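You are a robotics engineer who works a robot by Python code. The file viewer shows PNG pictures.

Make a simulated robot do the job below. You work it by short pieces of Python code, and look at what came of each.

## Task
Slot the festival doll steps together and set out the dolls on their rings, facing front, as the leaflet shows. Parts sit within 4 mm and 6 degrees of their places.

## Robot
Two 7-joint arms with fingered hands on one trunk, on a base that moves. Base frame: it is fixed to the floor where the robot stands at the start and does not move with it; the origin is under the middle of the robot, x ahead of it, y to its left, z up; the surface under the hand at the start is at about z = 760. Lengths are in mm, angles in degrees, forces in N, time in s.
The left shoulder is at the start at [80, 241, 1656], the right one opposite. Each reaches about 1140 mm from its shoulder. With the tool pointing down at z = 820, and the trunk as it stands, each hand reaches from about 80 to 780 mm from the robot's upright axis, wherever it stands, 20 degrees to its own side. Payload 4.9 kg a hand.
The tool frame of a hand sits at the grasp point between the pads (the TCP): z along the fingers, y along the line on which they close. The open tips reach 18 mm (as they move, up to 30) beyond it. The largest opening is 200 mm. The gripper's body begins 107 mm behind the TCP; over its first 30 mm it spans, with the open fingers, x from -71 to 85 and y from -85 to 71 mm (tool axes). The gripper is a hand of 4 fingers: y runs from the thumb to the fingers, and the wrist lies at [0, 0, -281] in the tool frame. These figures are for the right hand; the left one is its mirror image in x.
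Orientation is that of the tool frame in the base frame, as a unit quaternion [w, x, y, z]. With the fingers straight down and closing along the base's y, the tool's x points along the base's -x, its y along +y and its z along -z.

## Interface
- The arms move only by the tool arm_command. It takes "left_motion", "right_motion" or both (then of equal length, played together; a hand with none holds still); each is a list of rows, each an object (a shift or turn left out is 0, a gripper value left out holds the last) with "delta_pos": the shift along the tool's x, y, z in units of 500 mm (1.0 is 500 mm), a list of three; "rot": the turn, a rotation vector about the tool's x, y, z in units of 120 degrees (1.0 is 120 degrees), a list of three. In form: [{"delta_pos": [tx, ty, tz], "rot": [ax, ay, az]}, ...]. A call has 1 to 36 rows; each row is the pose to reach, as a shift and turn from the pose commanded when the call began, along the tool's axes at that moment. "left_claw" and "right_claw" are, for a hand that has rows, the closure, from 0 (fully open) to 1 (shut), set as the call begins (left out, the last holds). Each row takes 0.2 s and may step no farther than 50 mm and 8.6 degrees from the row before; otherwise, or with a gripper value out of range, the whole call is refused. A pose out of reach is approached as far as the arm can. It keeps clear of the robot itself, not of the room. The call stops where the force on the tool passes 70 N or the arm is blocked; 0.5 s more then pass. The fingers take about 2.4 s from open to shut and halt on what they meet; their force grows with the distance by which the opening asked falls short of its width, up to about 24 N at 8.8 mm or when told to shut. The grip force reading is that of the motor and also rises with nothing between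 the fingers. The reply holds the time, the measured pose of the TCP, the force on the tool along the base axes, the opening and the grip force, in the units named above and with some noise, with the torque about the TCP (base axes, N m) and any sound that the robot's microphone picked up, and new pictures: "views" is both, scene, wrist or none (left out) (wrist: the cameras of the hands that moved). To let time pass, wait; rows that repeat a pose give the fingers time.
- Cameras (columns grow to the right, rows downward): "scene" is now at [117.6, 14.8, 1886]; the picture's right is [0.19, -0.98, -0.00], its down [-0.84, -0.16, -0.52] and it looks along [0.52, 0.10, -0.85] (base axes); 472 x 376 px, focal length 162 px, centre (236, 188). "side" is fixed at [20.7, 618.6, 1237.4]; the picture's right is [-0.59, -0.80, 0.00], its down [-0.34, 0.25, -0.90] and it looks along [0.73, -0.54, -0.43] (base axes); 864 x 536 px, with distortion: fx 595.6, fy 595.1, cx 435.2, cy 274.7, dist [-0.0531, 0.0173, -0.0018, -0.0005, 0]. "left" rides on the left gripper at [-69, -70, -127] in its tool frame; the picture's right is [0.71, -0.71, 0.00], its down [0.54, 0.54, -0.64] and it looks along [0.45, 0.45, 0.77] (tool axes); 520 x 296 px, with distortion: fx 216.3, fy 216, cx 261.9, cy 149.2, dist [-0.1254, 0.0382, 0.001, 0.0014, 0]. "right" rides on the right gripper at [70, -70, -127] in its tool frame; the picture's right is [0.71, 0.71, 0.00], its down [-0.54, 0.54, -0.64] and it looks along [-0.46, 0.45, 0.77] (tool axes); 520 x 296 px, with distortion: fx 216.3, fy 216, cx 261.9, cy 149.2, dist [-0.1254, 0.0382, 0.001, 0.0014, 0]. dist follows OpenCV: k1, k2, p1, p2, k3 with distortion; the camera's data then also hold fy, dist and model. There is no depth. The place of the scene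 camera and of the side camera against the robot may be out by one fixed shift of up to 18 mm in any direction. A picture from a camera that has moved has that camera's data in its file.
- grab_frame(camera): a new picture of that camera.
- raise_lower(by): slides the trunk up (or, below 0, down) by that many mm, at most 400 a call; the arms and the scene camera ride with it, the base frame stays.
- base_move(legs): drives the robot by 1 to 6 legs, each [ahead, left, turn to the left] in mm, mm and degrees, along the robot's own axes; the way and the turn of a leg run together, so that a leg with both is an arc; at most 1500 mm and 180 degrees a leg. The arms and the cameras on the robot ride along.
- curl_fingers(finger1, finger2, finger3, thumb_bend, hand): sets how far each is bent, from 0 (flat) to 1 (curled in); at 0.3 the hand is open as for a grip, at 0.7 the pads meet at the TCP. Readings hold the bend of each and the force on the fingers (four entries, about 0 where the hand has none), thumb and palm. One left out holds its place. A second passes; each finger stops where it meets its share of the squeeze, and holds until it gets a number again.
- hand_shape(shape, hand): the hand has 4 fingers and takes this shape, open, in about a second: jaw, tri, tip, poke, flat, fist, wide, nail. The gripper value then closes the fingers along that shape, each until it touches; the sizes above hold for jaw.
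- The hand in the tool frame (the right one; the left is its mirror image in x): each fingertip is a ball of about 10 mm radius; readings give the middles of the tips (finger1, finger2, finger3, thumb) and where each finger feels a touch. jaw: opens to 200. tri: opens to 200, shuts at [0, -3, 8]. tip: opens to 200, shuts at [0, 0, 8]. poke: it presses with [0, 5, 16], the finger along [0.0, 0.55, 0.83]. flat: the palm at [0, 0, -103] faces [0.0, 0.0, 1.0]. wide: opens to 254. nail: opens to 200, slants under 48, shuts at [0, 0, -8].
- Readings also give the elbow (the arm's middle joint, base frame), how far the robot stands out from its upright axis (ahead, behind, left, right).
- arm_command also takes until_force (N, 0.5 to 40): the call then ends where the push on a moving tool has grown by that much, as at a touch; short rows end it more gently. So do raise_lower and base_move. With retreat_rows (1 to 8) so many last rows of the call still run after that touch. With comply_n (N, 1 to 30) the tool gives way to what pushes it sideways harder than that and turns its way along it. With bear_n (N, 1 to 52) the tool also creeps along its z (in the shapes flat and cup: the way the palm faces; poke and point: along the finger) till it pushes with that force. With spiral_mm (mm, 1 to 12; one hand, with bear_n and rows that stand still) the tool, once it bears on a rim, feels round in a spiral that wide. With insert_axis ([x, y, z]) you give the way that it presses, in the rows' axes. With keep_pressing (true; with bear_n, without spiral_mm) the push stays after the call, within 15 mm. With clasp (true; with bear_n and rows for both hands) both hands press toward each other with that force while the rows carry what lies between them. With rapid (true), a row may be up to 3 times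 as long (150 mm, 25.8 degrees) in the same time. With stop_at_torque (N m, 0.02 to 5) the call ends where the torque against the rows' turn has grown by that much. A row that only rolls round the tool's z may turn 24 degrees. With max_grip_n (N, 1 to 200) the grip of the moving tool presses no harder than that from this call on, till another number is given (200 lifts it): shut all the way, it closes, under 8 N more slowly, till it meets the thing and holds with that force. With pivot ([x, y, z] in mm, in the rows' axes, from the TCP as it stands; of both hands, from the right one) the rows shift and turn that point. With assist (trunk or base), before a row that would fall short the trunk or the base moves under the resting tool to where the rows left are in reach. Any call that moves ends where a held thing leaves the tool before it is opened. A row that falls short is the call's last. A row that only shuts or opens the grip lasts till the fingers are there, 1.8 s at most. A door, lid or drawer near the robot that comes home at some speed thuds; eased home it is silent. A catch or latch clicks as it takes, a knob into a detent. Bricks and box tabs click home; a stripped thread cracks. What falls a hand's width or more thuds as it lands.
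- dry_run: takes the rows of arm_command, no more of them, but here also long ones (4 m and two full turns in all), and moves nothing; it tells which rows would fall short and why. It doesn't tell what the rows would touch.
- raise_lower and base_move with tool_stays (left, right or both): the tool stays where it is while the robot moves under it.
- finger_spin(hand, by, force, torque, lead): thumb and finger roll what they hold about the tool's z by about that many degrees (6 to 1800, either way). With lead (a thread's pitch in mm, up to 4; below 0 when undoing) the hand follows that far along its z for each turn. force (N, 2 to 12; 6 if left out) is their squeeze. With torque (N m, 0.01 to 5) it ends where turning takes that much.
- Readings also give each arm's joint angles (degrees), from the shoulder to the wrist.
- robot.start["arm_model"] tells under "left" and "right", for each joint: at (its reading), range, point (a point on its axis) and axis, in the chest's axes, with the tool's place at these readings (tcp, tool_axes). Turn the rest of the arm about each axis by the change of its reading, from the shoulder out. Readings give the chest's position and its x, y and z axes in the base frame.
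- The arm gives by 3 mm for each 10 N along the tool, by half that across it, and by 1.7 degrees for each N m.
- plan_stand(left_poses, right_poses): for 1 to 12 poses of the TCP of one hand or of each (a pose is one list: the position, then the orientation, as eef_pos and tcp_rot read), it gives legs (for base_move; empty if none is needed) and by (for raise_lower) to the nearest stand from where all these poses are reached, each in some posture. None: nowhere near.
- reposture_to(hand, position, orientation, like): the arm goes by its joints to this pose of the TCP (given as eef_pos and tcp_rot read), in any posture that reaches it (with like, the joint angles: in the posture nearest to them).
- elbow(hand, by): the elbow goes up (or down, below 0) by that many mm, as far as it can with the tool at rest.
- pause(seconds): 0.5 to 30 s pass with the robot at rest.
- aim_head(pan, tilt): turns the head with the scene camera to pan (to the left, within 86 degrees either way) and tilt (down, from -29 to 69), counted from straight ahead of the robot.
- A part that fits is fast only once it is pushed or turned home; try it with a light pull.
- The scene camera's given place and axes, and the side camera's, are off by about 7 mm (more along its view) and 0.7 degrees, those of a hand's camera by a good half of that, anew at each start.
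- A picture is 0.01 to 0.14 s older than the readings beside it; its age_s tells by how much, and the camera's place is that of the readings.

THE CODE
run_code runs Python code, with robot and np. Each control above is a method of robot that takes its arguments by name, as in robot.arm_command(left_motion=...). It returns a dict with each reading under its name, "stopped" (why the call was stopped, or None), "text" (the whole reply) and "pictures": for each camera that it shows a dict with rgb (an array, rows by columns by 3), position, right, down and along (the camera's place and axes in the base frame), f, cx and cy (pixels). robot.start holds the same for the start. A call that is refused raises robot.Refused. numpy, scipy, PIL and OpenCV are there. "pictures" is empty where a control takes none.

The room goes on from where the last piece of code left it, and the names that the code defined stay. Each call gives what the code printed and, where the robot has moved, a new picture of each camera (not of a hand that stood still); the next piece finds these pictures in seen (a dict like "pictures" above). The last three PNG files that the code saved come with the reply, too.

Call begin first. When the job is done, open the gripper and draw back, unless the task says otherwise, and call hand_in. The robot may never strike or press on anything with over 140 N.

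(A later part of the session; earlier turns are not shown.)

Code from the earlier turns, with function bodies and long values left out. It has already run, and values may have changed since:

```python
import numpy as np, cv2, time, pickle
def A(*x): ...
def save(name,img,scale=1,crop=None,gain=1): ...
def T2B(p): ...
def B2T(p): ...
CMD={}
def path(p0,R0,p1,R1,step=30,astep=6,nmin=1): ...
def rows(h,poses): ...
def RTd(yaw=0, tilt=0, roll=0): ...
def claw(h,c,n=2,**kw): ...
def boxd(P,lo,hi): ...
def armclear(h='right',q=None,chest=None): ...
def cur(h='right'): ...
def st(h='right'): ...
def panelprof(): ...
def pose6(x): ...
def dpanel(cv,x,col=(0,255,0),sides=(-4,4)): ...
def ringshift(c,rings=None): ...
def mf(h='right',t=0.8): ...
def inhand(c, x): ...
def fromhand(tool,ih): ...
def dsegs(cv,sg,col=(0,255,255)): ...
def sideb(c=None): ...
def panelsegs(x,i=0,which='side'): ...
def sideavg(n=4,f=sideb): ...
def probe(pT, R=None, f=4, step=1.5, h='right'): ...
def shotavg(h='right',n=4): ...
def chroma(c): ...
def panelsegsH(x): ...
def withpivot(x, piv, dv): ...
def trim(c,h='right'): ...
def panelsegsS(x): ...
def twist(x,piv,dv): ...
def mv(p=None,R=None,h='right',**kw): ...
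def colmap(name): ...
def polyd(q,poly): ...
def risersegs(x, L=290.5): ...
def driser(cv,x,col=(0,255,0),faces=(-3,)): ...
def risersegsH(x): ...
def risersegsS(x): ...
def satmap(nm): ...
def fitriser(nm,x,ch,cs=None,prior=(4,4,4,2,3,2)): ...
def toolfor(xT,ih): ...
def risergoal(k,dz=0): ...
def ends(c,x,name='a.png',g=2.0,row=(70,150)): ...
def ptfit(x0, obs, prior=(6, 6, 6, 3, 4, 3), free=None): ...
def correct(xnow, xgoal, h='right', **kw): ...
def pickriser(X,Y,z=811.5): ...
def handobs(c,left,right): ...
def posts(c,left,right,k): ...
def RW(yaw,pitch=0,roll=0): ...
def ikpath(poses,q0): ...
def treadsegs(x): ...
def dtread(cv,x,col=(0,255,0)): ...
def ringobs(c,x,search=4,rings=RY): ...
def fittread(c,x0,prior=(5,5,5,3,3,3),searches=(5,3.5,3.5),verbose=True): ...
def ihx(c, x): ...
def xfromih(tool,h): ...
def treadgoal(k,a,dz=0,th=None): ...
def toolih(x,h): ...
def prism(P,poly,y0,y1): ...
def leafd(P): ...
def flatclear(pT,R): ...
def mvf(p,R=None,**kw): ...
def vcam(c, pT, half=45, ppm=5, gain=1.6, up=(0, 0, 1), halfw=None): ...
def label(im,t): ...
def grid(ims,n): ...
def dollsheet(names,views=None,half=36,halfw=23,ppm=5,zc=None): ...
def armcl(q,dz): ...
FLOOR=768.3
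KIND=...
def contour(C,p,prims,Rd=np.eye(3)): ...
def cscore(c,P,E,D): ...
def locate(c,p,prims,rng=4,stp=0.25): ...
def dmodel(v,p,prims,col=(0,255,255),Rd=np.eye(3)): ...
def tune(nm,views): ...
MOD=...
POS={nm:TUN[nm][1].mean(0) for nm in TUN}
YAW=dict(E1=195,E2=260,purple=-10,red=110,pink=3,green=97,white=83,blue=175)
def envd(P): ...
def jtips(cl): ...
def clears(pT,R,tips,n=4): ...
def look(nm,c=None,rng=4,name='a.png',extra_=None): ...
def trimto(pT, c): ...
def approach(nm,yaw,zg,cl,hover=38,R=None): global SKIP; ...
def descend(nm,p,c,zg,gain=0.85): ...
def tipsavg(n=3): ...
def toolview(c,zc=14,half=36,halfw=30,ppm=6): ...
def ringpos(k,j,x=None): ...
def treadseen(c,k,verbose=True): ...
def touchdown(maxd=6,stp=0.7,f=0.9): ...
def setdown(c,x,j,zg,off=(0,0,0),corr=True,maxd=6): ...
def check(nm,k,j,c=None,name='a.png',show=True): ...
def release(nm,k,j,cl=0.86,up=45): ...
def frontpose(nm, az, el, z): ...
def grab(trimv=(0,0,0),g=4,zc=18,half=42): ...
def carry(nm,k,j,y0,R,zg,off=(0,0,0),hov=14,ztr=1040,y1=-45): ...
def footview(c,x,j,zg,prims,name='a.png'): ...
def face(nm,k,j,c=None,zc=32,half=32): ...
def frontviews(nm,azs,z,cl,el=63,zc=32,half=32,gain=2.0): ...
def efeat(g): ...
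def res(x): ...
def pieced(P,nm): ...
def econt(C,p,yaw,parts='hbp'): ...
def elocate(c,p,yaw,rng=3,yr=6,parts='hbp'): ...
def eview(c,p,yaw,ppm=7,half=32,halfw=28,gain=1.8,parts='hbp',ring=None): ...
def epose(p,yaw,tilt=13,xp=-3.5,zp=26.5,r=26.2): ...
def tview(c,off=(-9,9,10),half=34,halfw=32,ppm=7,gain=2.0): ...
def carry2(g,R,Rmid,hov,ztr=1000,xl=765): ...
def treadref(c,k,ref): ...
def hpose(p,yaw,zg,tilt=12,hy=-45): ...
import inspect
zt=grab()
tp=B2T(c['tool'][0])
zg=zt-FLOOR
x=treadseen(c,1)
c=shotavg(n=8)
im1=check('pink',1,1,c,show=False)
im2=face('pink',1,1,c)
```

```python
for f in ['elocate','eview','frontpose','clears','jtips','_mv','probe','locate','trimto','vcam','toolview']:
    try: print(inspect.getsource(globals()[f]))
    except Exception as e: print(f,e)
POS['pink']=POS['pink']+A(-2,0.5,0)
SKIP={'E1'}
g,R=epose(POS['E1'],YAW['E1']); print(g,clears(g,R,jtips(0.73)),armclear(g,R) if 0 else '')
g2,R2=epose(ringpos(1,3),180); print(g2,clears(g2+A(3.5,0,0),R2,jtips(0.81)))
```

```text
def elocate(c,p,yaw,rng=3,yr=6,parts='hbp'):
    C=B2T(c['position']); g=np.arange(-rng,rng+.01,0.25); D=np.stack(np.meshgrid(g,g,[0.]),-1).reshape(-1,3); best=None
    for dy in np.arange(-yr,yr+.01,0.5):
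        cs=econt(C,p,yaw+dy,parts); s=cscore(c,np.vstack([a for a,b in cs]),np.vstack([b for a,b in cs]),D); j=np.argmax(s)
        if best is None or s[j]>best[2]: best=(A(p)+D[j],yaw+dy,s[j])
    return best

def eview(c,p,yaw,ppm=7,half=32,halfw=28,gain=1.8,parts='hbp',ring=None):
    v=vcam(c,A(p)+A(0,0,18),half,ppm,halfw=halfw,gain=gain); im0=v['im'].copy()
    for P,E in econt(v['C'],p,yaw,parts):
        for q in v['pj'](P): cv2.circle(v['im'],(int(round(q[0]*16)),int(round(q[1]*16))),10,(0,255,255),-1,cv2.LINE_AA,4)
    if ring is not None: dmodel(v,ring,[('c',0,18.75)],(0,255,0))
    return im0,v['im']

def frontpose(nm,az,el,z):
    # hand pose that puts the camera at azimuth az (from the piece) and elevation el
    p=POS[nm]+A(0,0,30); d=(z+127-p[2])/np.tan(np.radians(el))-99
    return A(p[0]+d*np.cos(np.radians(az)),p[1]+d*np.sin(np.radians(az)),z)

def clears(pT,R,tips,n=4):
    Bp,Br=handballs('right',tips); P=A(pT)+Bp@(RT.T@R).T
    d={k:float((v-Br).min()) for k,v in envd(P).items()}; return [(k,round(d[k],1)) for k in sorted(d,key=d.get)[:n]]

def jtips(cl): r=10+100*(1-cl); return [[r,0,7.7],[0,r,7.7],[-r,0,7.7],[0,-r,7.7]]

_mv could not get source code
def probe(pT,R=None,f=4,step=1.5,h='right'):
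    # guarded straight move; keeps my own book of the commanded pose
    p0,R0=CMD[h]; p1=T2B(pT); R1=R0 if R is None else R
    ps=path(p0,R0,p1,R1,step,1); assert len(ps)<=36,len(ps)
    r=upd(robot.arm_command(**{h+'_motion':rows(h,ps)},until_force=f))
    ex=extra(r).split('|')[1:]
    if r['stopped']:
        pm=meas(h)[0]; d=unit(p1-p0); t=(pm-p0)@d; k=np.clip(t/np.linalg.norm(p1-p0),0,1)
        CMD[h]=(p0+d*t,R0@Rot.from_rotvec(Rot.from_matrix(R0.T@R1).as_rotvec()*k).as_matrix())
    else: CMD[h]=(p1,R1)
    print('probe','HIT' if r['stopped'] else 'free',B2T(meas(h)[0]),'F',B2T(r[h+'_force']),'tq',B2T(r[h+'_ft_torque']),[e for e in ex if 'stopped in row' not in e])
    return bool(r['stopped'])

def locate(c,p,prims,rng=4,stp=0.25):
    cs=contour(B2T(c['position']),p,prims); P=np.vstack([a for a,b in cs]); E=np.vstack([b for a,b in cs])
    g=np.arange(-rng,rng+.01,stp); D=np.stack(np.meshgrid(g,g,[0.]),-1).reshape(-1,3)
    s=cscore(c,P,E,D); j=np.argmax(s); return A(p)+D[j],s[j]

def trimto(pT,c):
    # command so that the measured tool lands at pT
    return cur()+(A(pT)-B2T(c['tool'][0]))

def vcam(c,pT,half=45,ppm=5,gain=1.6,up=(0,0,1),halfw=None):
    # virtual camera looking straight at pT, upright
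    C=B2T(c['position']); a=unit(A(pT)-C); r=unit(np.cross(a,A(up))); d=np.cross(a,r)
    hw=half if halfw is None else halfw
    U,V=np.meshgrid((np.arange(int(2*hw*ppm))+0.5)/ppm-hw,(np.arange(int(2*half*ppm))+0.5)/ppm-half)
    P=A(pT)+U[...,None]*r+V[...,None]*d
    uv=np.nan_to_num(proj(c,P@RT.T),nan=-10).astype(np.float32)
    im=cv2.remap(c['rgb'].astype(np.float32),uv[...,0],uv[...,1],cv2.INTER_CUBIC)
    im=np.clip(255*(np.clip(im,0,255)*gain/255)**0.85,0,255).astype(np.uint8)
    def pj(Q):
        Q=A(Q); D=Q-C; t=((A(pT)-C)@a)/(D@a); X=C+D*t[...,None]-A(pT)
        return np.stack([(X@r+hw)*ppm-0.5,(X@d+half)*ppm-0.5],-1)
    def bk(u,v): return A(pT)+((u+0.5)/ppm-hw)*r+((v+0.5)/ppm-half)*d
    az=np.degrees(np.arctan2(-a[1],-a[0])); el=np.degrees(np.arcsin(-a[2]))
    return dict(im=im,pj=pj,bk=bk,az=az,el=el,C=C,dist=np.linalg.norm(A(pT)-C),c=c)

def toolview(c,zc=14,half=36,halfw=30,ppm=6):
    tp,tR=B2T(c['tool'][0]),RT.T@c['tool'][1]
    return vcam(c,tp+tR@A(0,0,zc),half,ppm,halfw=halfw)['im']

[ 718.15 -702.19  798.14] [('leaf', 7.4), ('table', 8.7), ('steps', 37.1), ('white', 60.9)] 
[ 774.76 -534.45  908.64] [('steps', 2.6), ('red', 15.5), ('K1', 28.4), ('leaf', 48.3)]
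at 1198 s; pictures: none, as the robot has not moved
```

```python
SKIP=set()
mv(A(775,-425,1000),step=10,marg=3)
mv(A(760,-690,1000),step=25)
g,R=epose(POS['E1'],YAW['E1'])
mv(A(g[0]+15,g[1],900),R,step=20)
claw('right',0.73,6,quiet=True)
mv(g+A(4,0,50),step=12,marg=4)
c=shotavg(n=8)
p,yw,sc=elocate(c,POS['E1'],YAW['E1']); print(p,yw,sc,p-POS['E1'],B2T(c['tool'][0])-cur())
save('a.png',np.hstack(eview(c,p,yw)))
st()
```

```text
[ 733.07 -698.27  768.3 ] 190.2349150996798 1.4182334 [-0.75 -0.5   0.  ] [ 0.98 -0.66 -1.15]
right t=1207.6 T=[ 723.32 -701.94  847.2 ] F_T=[-0.67  0.24  0.8 ] w=55.4 gf=0.1 J=[104.5, 71.6, -104.9, 89.9, 72.8, -62.9, -53.5] elbT=[ 261.9  -736.69 1238.3 ] stop=None
   cmd [ 722.15 -702.19  848.14] tips [[36.9, 0.6, 7.6], [-0.4, 37.3, 8.2], [-36.7, -0.4, 7.7], [-0.2, -37.3, 7.2]] ff [0.0, 0.0, 0.1, 0.0, 0.0, 0.0] tq [0.   0.02 0.  ] {'right_touch': [[9.2, 0.3, 7.2], [0.3, 8.8, 8.5], [-7.9, 0.5, 8.6], [-0.2, -8.6, 7.1]]}
at 1208 s; pictures: scene, right, side, a.png
```

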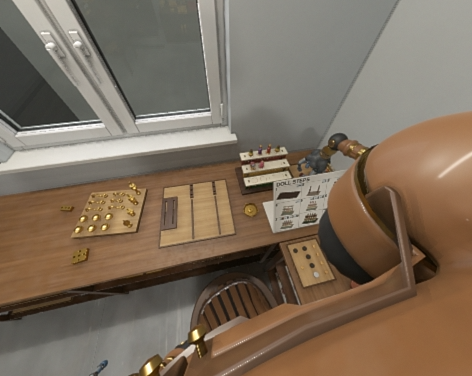

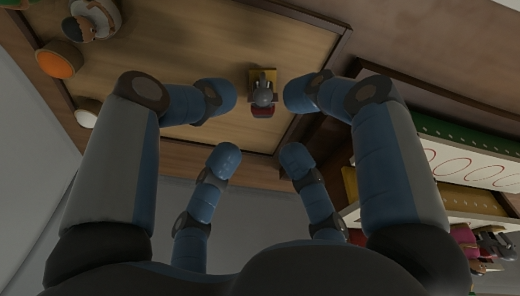

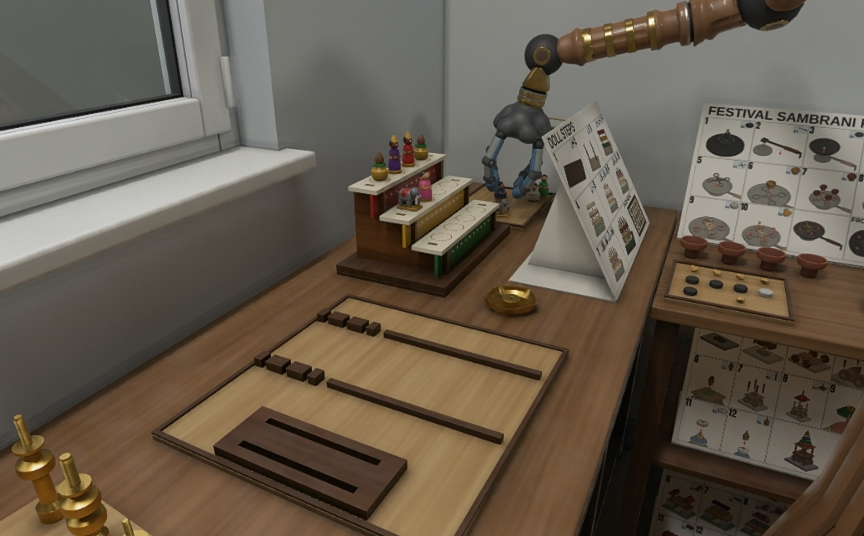

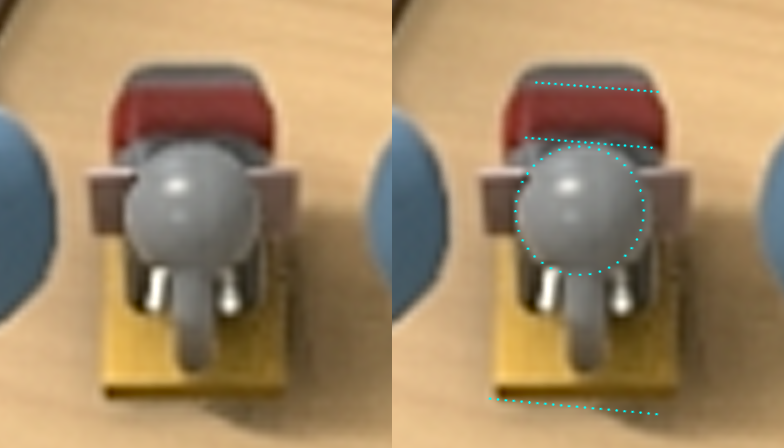

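```python
ims=[]
for parts in ['h','hb','hbp']:
    p,yw,sc=elocate(c,POS['E1'],YAW['E1'],yr=2,parts=parts); print(parts,p,yw,sc,p-POS['E1'])
    ims.append(eview(c,p,yw)[1])
v=vcam(c,POS['E1']+A(0,0,18),32,7); print(v['az']%360,v['el'])
save('a.png',np.hstack(ims))
```

```text
h [ 733.57 -697.27  768.3 ] 195.2349150996798 1.3573419 [-0.25  0.5   0.  ]
hb [ 732.82 -698.52  768.3 ] 194.2349150996798 1.385369 [-1.   -0.75  0.  ]
hbp [ 733.57 -697.52  768.3 ] 193.7349150996798 1.3818053 [-0.25  0.25  0.  ]
196.57030537763708 50.08913853492854
at 1208 s; pictures: a.png
```

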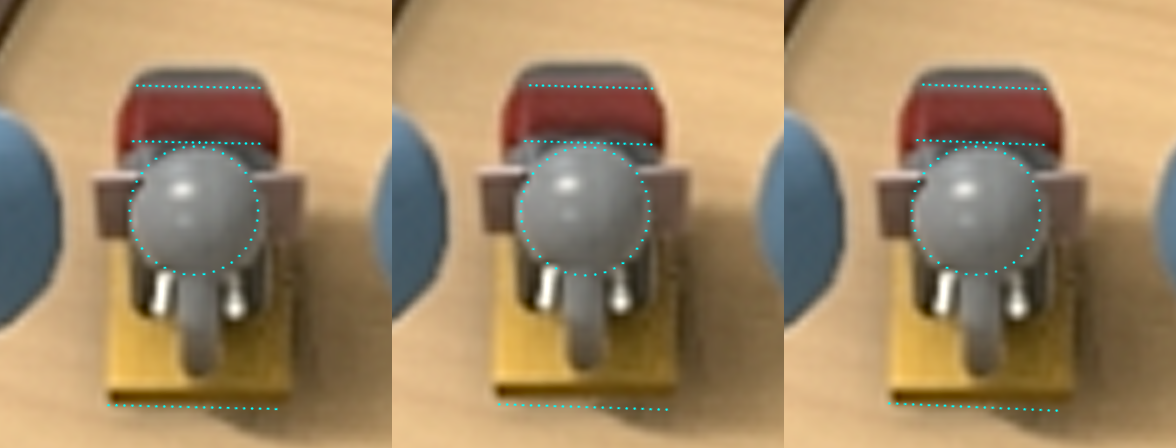

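```python
POS['E1']=A(733.2,-698.4,FLOOR); YAW['E1']=196.5; SKIP={'E1'}
g,R=epose(POS['E1'],YAW['E1'])
err=B2T(c['tool'][0])-cur()
t=g-A(err[0],err[1],0)*0.8+A(0,0,0.8)
mv(t+A(0,0,40),R,step=8,marg=3)
hit=probe(t,f=3,step=2)
c=shotavg(n=6); print('tool-g',B2T(c['tool'][0])-g); st()
save('a.png',np.hstack(eview(c,POS['E1'],YAW['E1'],half=36,halfw=40)))
```

```text
probe free [ 716.88 -703.84  798.9 ] F [ 0.32  0.39 -0.4 ] tq [-0.03 -0.02  0.  ] []
tool-g [-0.81 -1.11  0.48]
right t=1213.5 T=[ 716.83 -703.93  798.9 ] F_T=[-0.48  0.37 -0.3 ] w=55.4 gf=0.1 J=[104.0, 68.4, -107.3, 86.0, 71.1, -59.7, -55.9] elbT=[ 264.27 -726.28 1213.2 ] stop=None
   cmd [ 716.8  -702.5   798.94] tips [[36.9, 0.6, 7.6], [-0.4, 37.3, 8.2], [-36.7, -0.4, 7.7], [-0.2, -37.3, 7.2]] ff [0.0, 0.0, 0.0, 0.0, 0.0, 0.0] tq [-0.01 -0.    0.  ] {'right_touch': [[9.2, 0.3, 7.2], [0.3, 8.8, 8.5], [-7.9, 0.5, 8.6], [-0.2, -8.6, 7.1]]}
at 1213 s; pictures: scene, right, side, a.png
```

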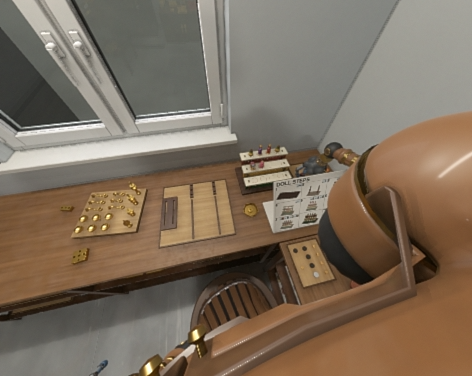

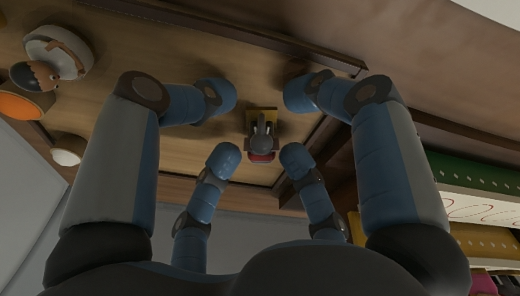

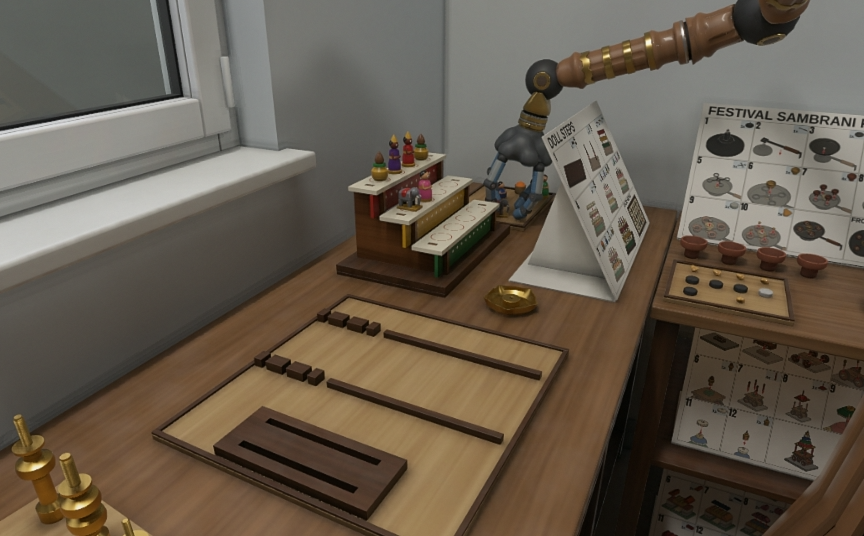

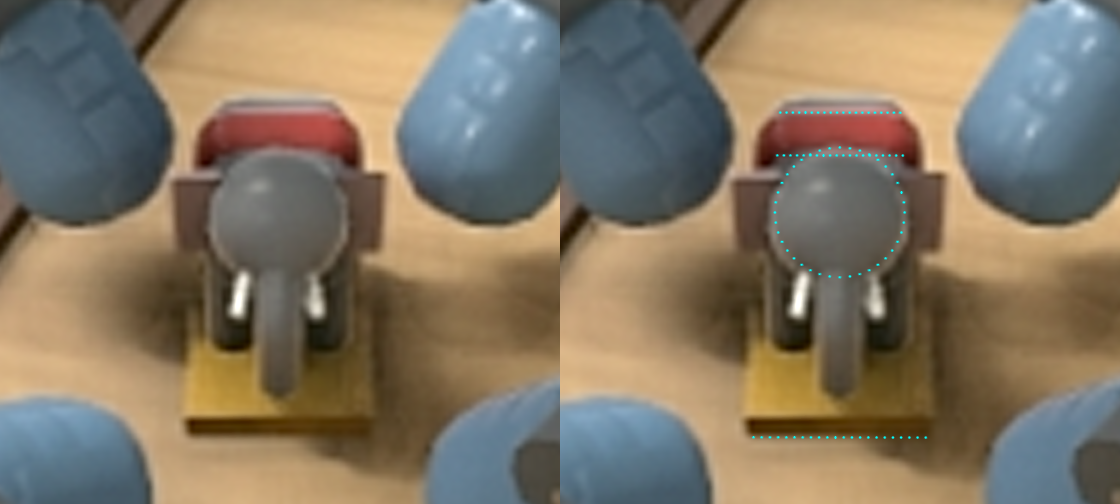

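```python
mv(cur()+A(0.5,1.0,0),check=False)
claw('right',0.81,5,max_grip_n=6,quiet=True); c0=shotavg(); st()
claw('right',0.85,6,max_grip_n=6,quiet=True); c1=shotavg(); st()
ztE=B2T(c1['tool'][0])
probe(cur()+A(0,0,12),f=3,step=2)
c2=shotavg(); st()
save('a.png',np.hstack([toolview(x,14,42,28,7) for x in(c0,c1,c2)]),gain=1.2)
```

```text
arm near (20, 'leaf')
right t=1216.2 T=[ 717.87 -703.46  797.3 ] F_T=[0.59 0.48 0.1 ] w=37.9 gf=0.1 J=[103.9, 68.4, -107.3, 86.0, 71.1, -59.7, -55.9] elbT=[ 266.82 -724.24 1211.9 ] stop=None
   cmd [ 717.3  -701.5   798.94] tips [[27.9, -0.6, 8.1], [-0.3, 29.1, 7.8], [-29.0, 0.4, 8.0], [-0.4, -29.0, 7.8]] ff [0.0, 0.2, 0.2, 0.0, 0.1, 0.0] tq [-0.01 -0.02 -0.01] {'right_touch': [[9.2, 0.3, 7.2], [0.3, 8.8, 8.5], [-7.9, 0.5, 8.6], [-0.2, -8.6, 7.1]]}
right t=1218.8 T=[ 717.83 -703.55  797.3 ] F_T=[ 0.52 -0.51 -0.4 ] w=32.9 gf=5.6 J=[103.9, 68.4, -107.3, 86.0, 71.1, -59.7, -55.9] elbT=[ 266.82 -724.24 1211.9 ] stop=None
   cmd [ 717.3  -701.5   798.94] tips [[17.4, 0.4, 4.2], [2.9, 22.5, 6.3], [-23.4, -3.1, 6.2], [0.1, -20.8, 6.0]] ff [0.0, 4.0, 4.0, 0.0, 0.0, 0.0] tq [-0.01  0.02  0.02] {'right_touch': [None, [-3.0, 17.0, 5.9], [-17.7, 1.6, 6.4], None]}
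probe free [ 718.06 -701.41  808.9 ] F [ 0.4 -0.1 -0.5] tq [-0.02  0.03 -0.01] []
right t=1220.9 T=[ 717.87 -701.76  808.8 ] F_T=[0.01 0.22 0.6 ] w=32.9 gf=6.0 J=[104.3, 69.1, -106.7, 87.2, 71.4, -60.6, -55.3] elbT=[ 260.83 -729.32 1218.6 ] stop=None
   cmd [ 717.3  -701.5   810.94] tips [[17.4, 0.4, 4.2], [2.9, 22.5, 6.3], [-23.4, -3.1, 6.2], [0.1, -20.8, 6.0]] ff [0.1, 4.0, 4.1, 0.0, 0.1, 0.0] tq [-0.   -0.02  0.01] {'right_touch': [None, [-2.9, 16.8, 6.3], [-18.0, 1.9, 5.3], None]}
at 1221 s; pictures: scene, right, side, a.png
```

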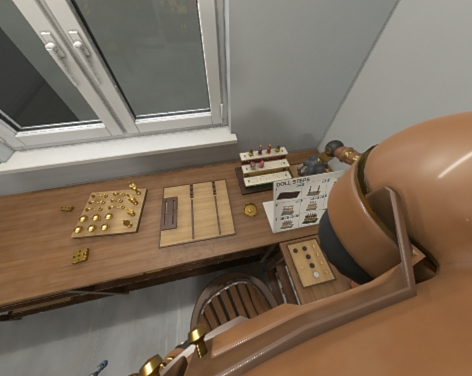

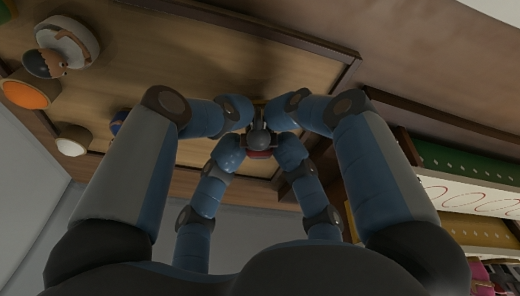

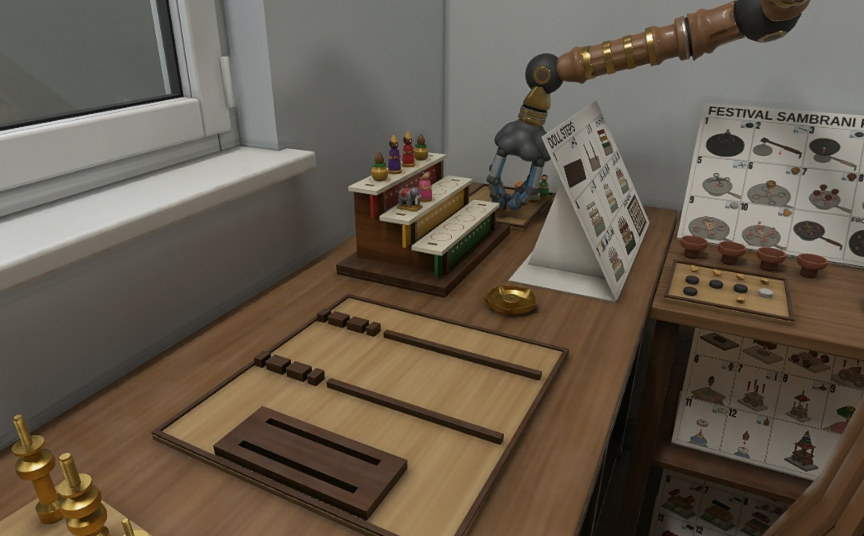

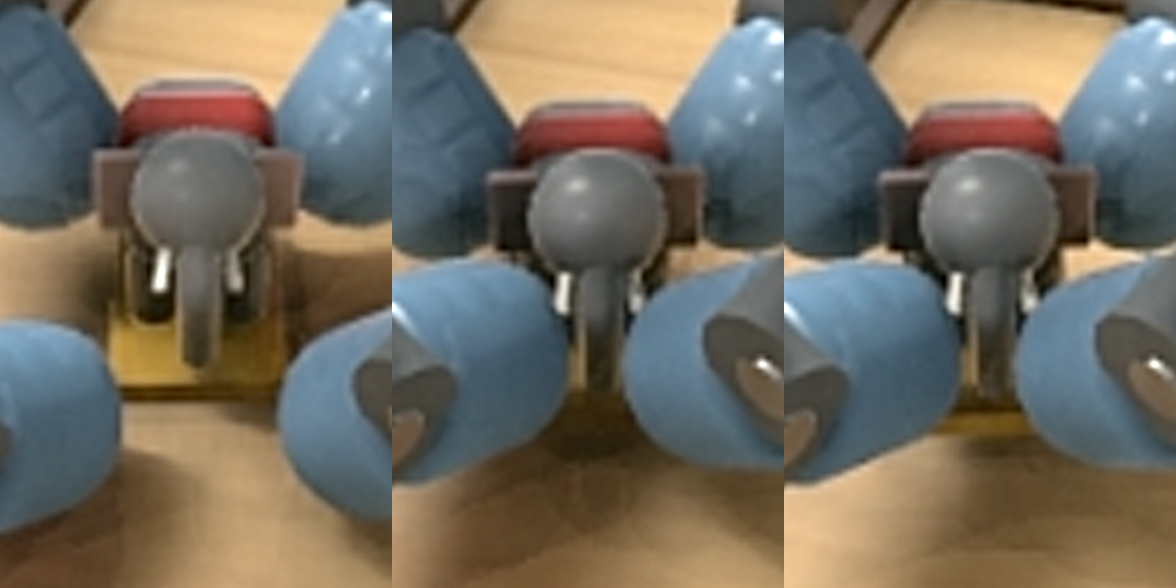

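```python
g2,R2=epose(ringpos(1,3),180)
p=cur(); mv(p+A(5,0,25),step=8,check=False); mv(A(745,-700,900),step=20,marg=2)
mv(A(760,-690,975),R2,step=20,astep=4)
mv(A(765,g2[1],975),step=25)
mv(g2+A(0,0,30),step=10,marg=2)
mv(g2+A(2,0,14),step=4,marg=1)
st()
c=shotavg(n=8); x=treadseen(c,1); print(treadref(c,1,0))
print('tool-g',B2T(c['tool'][0])-g2)
gr=ringpos(1,3,x)
v=vcam(c,gr+A(0,0,24),44,8,halfw=32); im0=v['im'].copy(); dmodel(v,gr,[('c',0,18.75)],(0,255,0))
save('a.png',np.hstack([im0,v['im']]))
```

```text
right t=1229.0 T=[ 776.54 -534.76  921.4 ] F_T=[ 0.26 -0.36 -0.9 ] w=32.7 gf=5.8 J=[93.0, 74.3, -102.2, 105.1, 64.1, -71.8, -10.8] elbT=[ 346.17 -719.43 1261.2 ] stop=None
   cmd [ 776.76 -534.45  922.64] tips [[17.4, 0.4, 4.2], [2.9, 22.5, 6.3], [-23.4, -3.1, 6.2], [0.1, -20.8, 6.0]] ff [0.0, 3.9, 4.0, 0.0, 0.0, 0.1] tq [-0.03  0.01  0.02] {'right_touch': [None, [-2.9, 17.3, 5.6], [-17.9, 1.8, 6.1], None]}
tread [ 790.82 -449.2   879.02    0.23   -0.13    0.12] [20, 13, 0, 13] res 0.08 0.03
tread [ 728.55 -449.47  833.52    0.23   -0.1     0.01] [60, 52, 48, 45] res 0.04 0.0
[ 790.77 -449.02  879.12    0.23   -0.1     0.01]
tool-g [ 1.82  0.2  13.02]
at 1230 s; pictures: scene, right, side, a.png
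```

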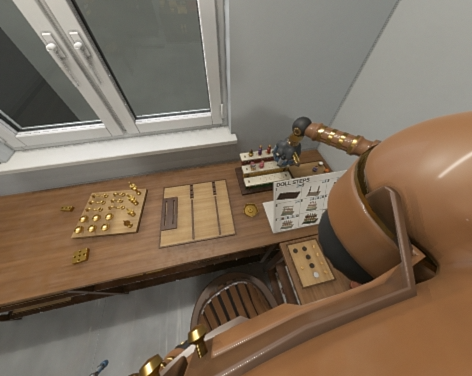

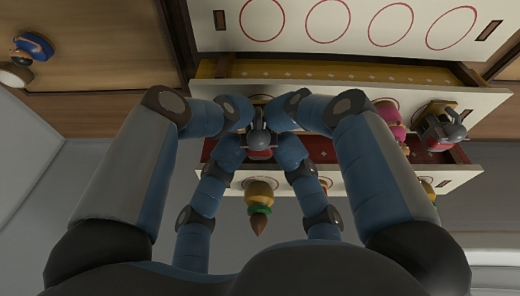

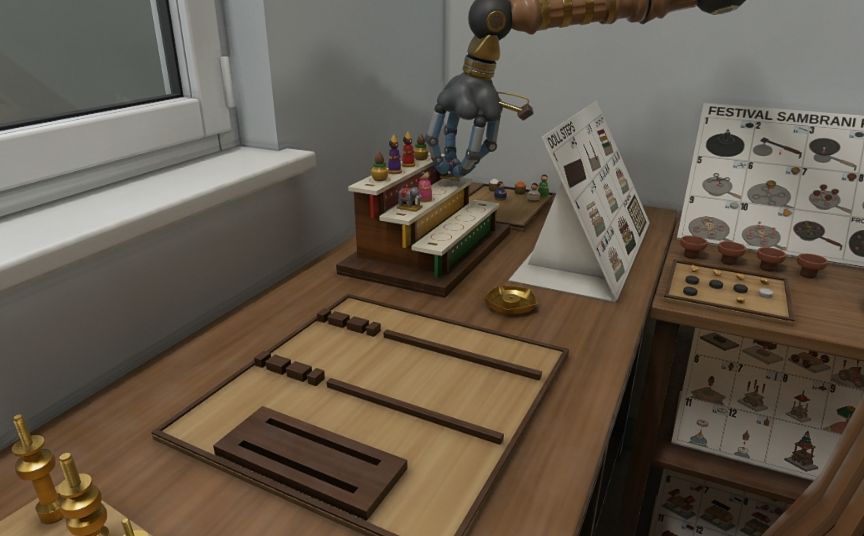

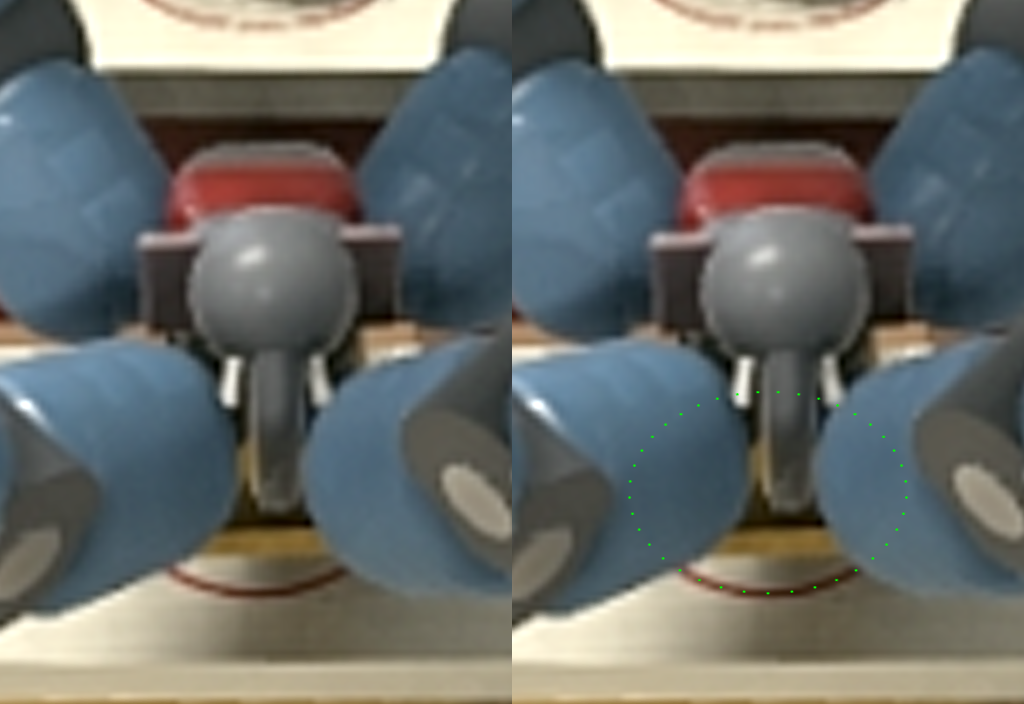

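```python
g2,R2=epose(ringpos(1,3,x),178.2)
err=B2T(c['tool'][0])-cur()
t=g2+A(3.5,0.5,0)-A(err[0],err[1],0)*0.8
mv(t+A(0,0,10),R2,step=2,marg=0.5)
claw('right',0.85,4,max_grip_n=3,quiet=True); st()
probe(t+A(0,0,3),f=3.5,step=1.5)
touchdown(8)
c=shotavg(n=8); x=treadref(c,1,0); st()
print('tool-g',B2T(c['tool'][0])-g2)
gr=ringpos(1,3,x)
v=vcam(c,gr+A(0,0,24),44,8,halfw=32); im0=v['im'].copy(); dmodel(v,gr,[('c',0,18.75)],(0,255,0))
save('a.png',np.hstack([im0,v['im']]))
```

```text
right t=1231.9 T=[ 777.57 -534.74  916.2 ] F_T=[ 0.63  0.12 -1.2 ] w=33.9 gf=3.5 J=[92.5, 73.8, -102.2, 104.6, 63.5, -72.2, -9.0] elbT=[ 348.58 -721.5  1258.3 ] stop=None
   cmd [ 778.53 -532.8   918.68] tips [[22.0, -0.2, 5.2], [2.0, 25.0, 7.1], [-25.1, -2.1, 6.7], [-0.4, -24.2, 7.2]] ff [0.0, 2.0, 2.1, 0.0, 0.0, 0.1] tq [-0.01 -0.04 -0.01] {'right_touch': [None, [-3.6, 18.9, 6.9], [-20.0, 4.3, 7.3], None]}
probe free [ 776.79 -533.65  910.6 ] F [0.69 0.88 0.2 ] tq [0.01 0.02 0.  ] []
touch after 4.2 [np.float64(-0.1), np.float64(0.2), np.float64(0.4), np.float64(0.2), np.float64(0.6), np.float64(1.5)] [0.32 0.22 1.51]
tread [ 727.34 -450.01  833.45    0.23   -0.19    0.02] [50, 51, 49, 49] res 0.04 0.01
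right t=1241.3 T=[ 777.69 -533.67  907.  ] F_T=[-0.12  0.41  1.1 ] w=34.3 gf=2.9 J=[92.4, 73.0, -102.7, 103.9, 62.6, -71.6, -9.2] elbT=[ 347.84 -717.14 1251.5 ] stop=None
   cmd [ 778.53 -532.8   907.48] tips [[23.5, 0.2, 5.9], [2.0, 25.0, 7.1], [-25.1, -2.1, 6.7], [-0.4, -24.2, 7.2]] ff [0.1, 2.5, 2.0, 0.1, 0.0, 0.0] tq [ 0.01 -0.05  0.02] {'right_touch': [None, [-3.3, 18.8, 7.3], [-20.2, 4.4, 7.2], None]}
tool-g [ 2.59 -0.42 -1.81]
at 1241 s; pictures: scene, right, side, a.png
```

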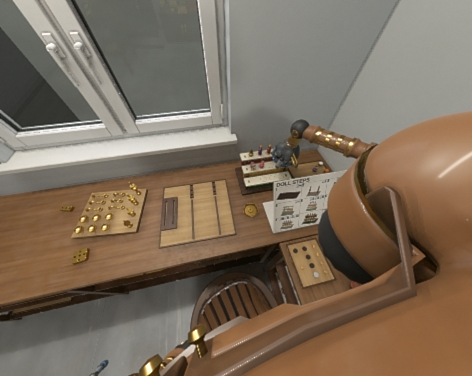

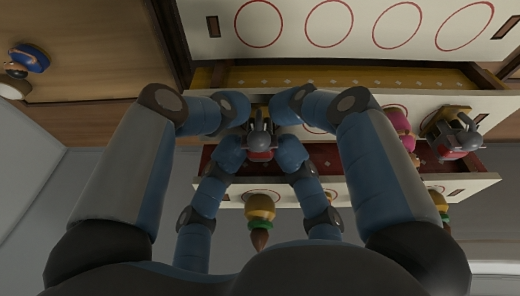

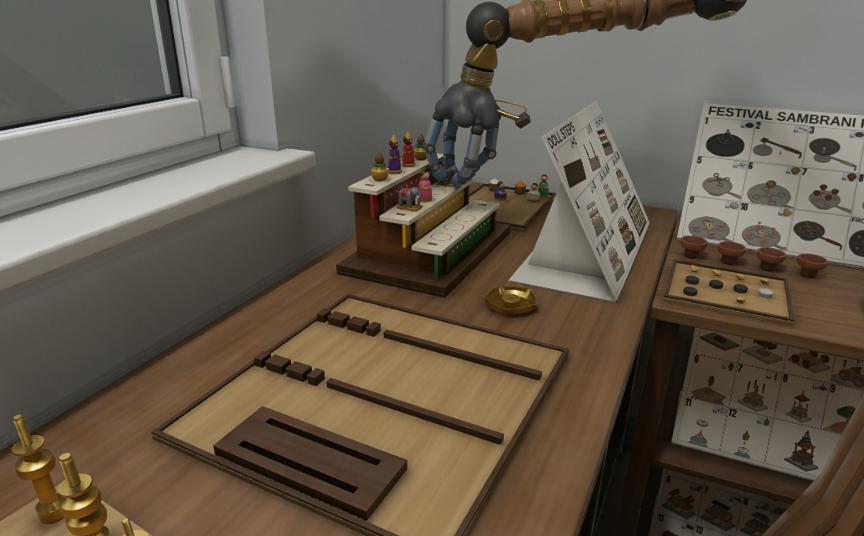

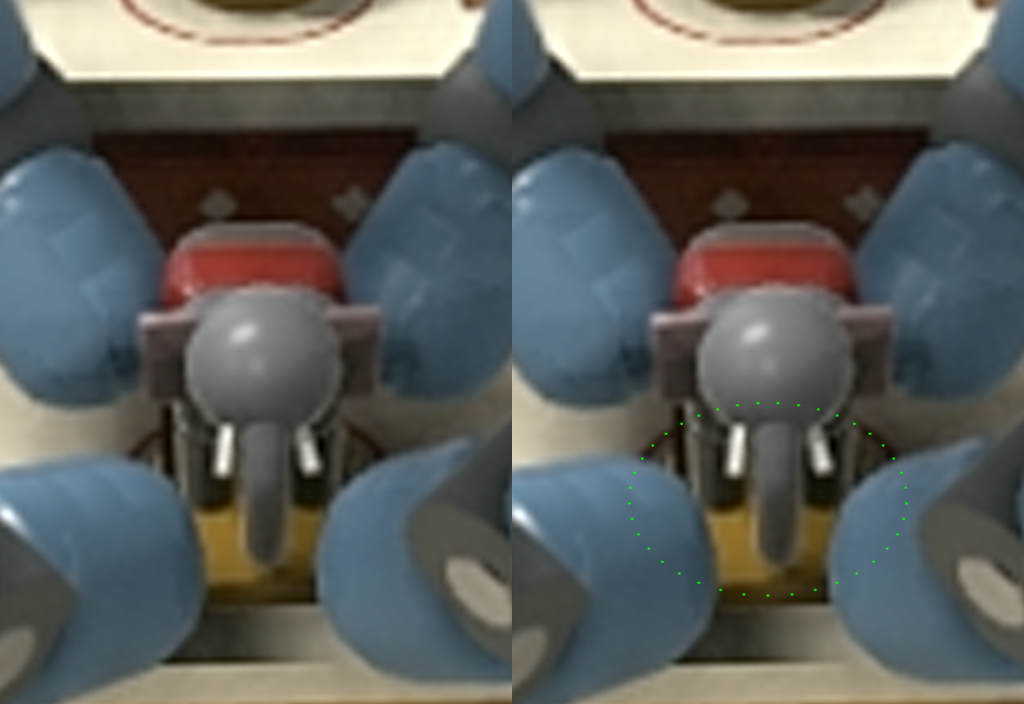

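```python
x1=treadseen(c,1); x2=treadseen(c,2)
ims=[]
for parts in ['h','hb','hp']:
    p,yw,sc=elocate(c,gr,183,rng=4,yr=0,parts=parts); print(parts,p-gr,yw,sc)
    ims.append(eview(c,p,yw,ppm=8,halfw=24,ring=gr)[1])
save('a.png',np.hstack(ims))
```

```text
tread [ 789.4  -449.85  879.16    0.01   -0.49    0.05] [21, 15, 17, 8] res 0.09 0.03
tread [ 851.86 -450.22  924.52    0.43   -0.39    0.14] [14, 0, 15, 37] res 0.08 -0.02
h [-2.5   0.25  0.  ] 183.0 1.3184881
hb [-1.75  0.75  0.  ] 183.0 1.3126911
hp [-1.5 -1.   0. ] 183.0 1.2204806
at 1241 s; pictures: a.png
```

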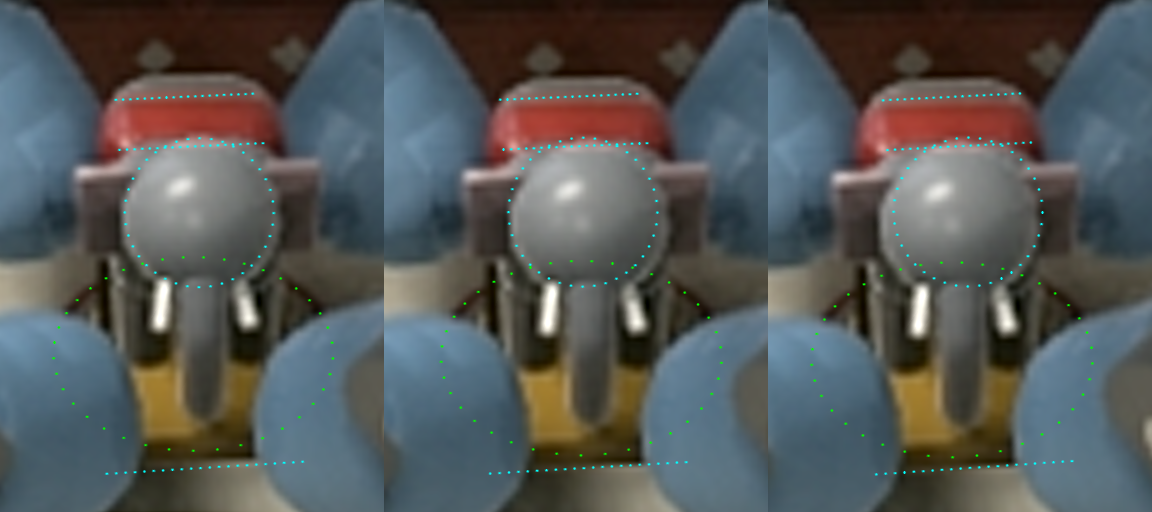

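```python
mv(cur()+A(-0.8,0,0),check=False)
claw('right',0.812,5,quiet=True); st()
c1=shotavg(n=5)
mv(cur()+A(-1.5,0,0),check=False,claw=0.785); claw('right',0.785,3,quiet=True); st()
c2=shotavg(n=5)
ims=[]
for cc in (c1,c2):
    xx=treadref(cc,1,0); gr=ringpos(1,3,xx)
    p,yw,sc=elocate(cc,gr,181.5,rng=4,yr=0,parts='hb'); print(p-gr,yw,sc)
    ims.append(eview(cc,p,yw,ppm=8,halfw=28,ring=gr)[1])
save('a.png',np.hstack(ims))
```

```text
right t=1242.9 T=[ 776.22 -533.23  906.3 ] F_T=[-0.48  0.37  0.6 ] w=37.9 gf=0.0 J=[92.5, 73.0, -102.8, 104.0, 62.6, -71.6, -9.2] elbT=[ 346.41 -715.14 1255.5 ] stop=None
   cmd [ 777.73 -532.8   907.48] tips [[28.6, 0.1, 8.0], [0.0, 29.6, 8.2], [-29.0, 0.1, 7.3], [0.5, -27.6, 7.7]] ff [0.0, 0.1, 0.2, 0.0, 0.1, 0.1] tq [-0.02 -0.01 -0.01] {'right_touch': [None, [-3.9, 18.3, 6.3], [-20.5, 4.4, 7.2], None]}
right t=1244.7 T=[ 775.74 -532.86  905.9 ] F_T=[0.76 0.16 0.5 ] w=43.6 gf=0.1 J=[92.7, 73.0, -102.9, 104.2, 62.5, -71.6, -9.1] elbT=[ 348.56 -718.77 1251.8 ] stop=None
   cmd [ 776.23 -532.8   907.48] tips [[30.8, 0.2, 8.8], [-0.6, 31.4, 7.2], [-31.2, 0.5, 7.8], [0.0, -30.0, 8.3]] ff [0.0, 0.0, 0.0, 0.0, 0.0, 0.0] tq [-0.01 -0.04 -0.02] {'right_touch': [None, [-3.9, 18.3, 6.3], [-20.5, 4.4, 7.2], None]}
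tread [ 726.74 -449.91  833.14    0.29   -0.21    0.01] [52, 53, 51, 51] res 0.03 0.0
[0.   0.75 0.  ] 181.5 1.3283579
tread [ 727.87 -449.48  833.23    0.27   -0.3    -0.01] [60, 60, 54, 55] res 0.03 0.01
[0.5  0.25 0.  ] 181.5 1.3584257
at 1245 s; pictures: scene, right, side, a.png
```

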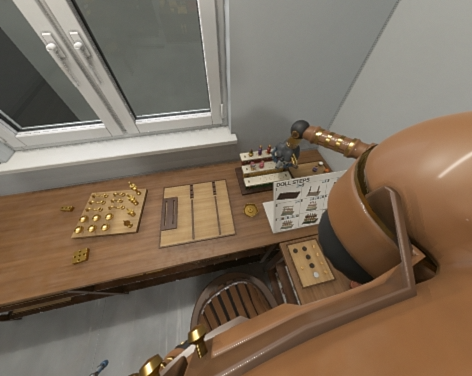

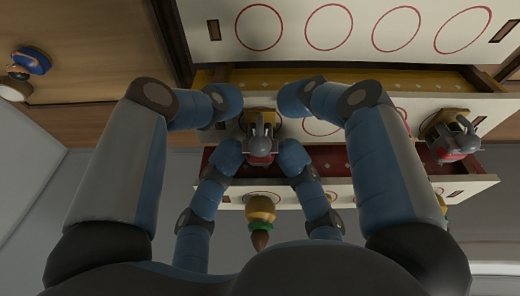

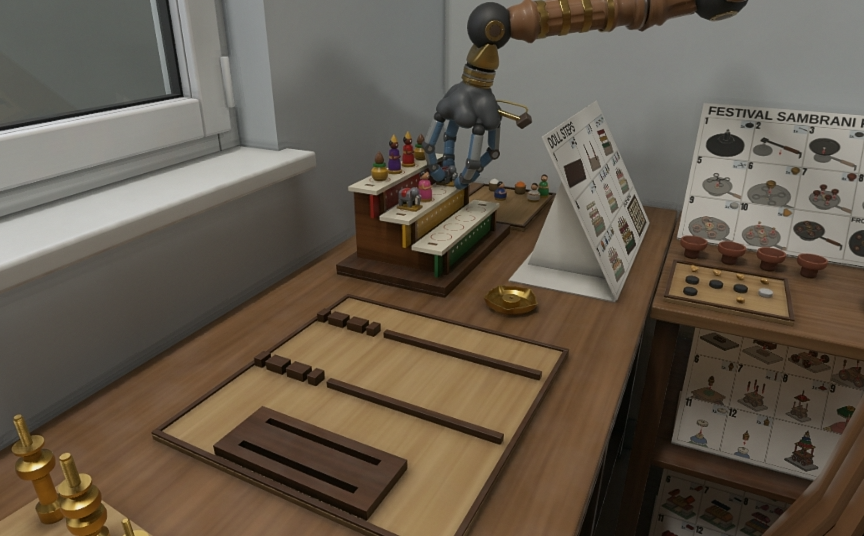

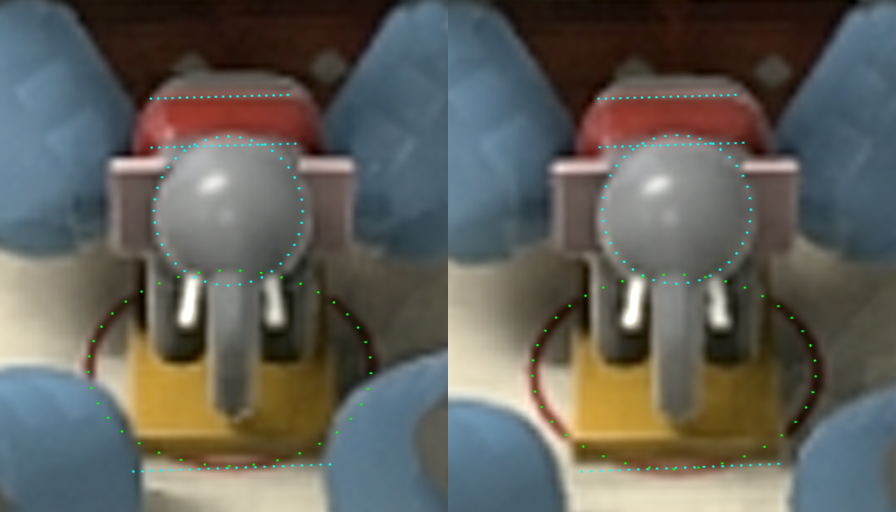

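```python
mv(cur()+A(-0.5,0,14),step=2.5,check=False); mv(cur()+A(0,0,40),step=8,check=False)
POS['E1']=ringpos(1,3); YAW['E1']=180; SKIP=set()
mv(A(800,-534,1005),RTd(-45),step=10,marg=3)
claw('right',0.55,5,quiet=True)
c=shotavg(n=8); xx=treadseen(c,1); gr=ringpos(1,3,xx)
p,yw,sc=elocate(c,gr,181,rng=4,yr=2,parts='hb'); print(p-gr,yw,sc)
save('a.png',np.hstack(eview(c,p,yw,ppm=10,halfw=28,ring=gr)))
```

```text
tread [ 790.77 -450.32  878.24    0.57    0.01    0.61] [6, 7, 37, 31] res 0.08 -0.0
[1.75 4.   0.  ] 181.0 1.3273251
at 1252 s; pictures: scene, right, side, a.png
```

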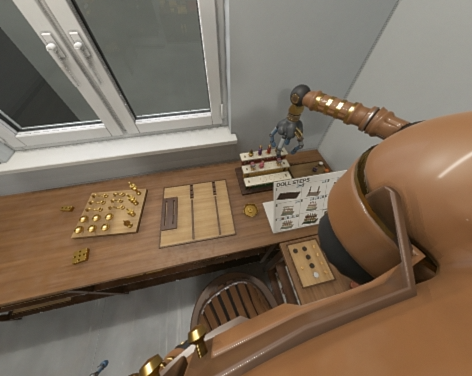

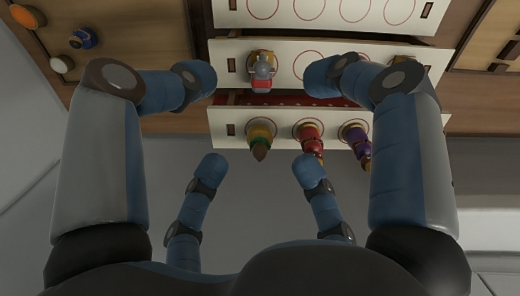

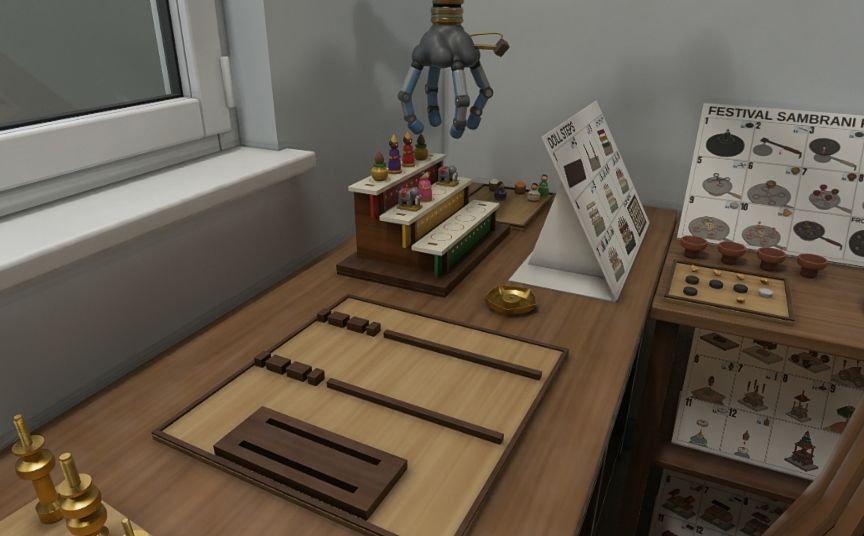

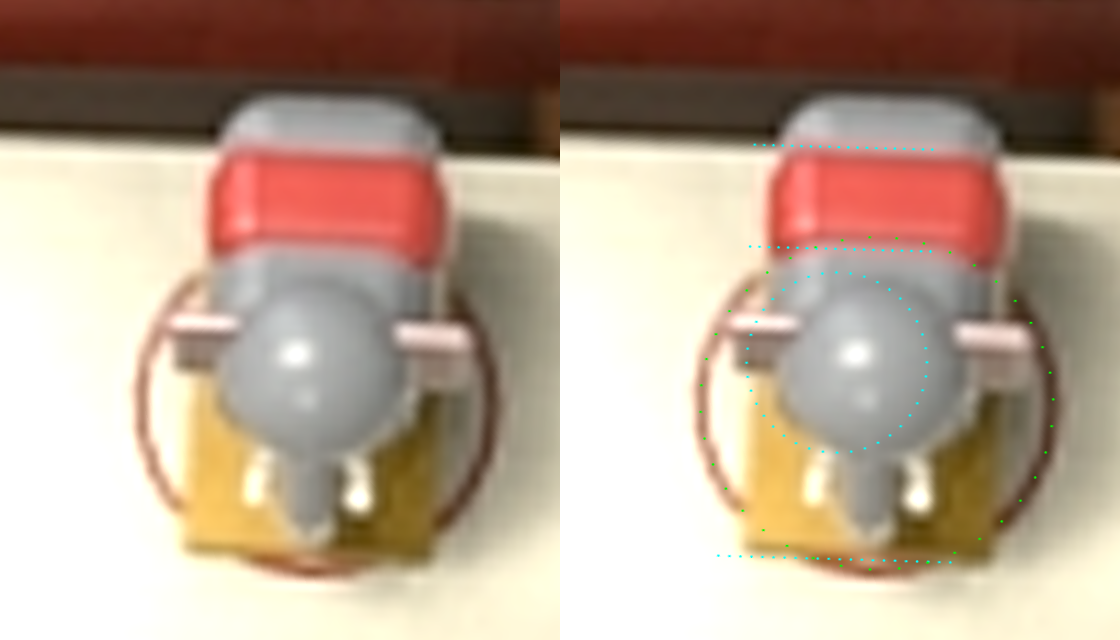

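```python
p=frontpose('E1',268,52,1005); print(p,clears(p,RTd(43),jtips(0.55)))
print(robot.dry_run(right_motion=rows('right',path(*CMD['right'],T2B(p),RTd(43),20,5)))['text'][:400])
```

```text
[ 788.42 -609.79 1005.  ] [('K1', 34.6), ('steps', 61.1), ('red', 71.0), ('E1', 76.4)]
every row is in reach
right fingertips at the last pose, as now bent (base frame): [[965.0, -220.0, 996.0], [931.0, -151.0, 996.0], [1000.0, -117.0, 996.0], [1035.0, -187.0, 996.0]]
at 1252 s; pictures: scene, side
```

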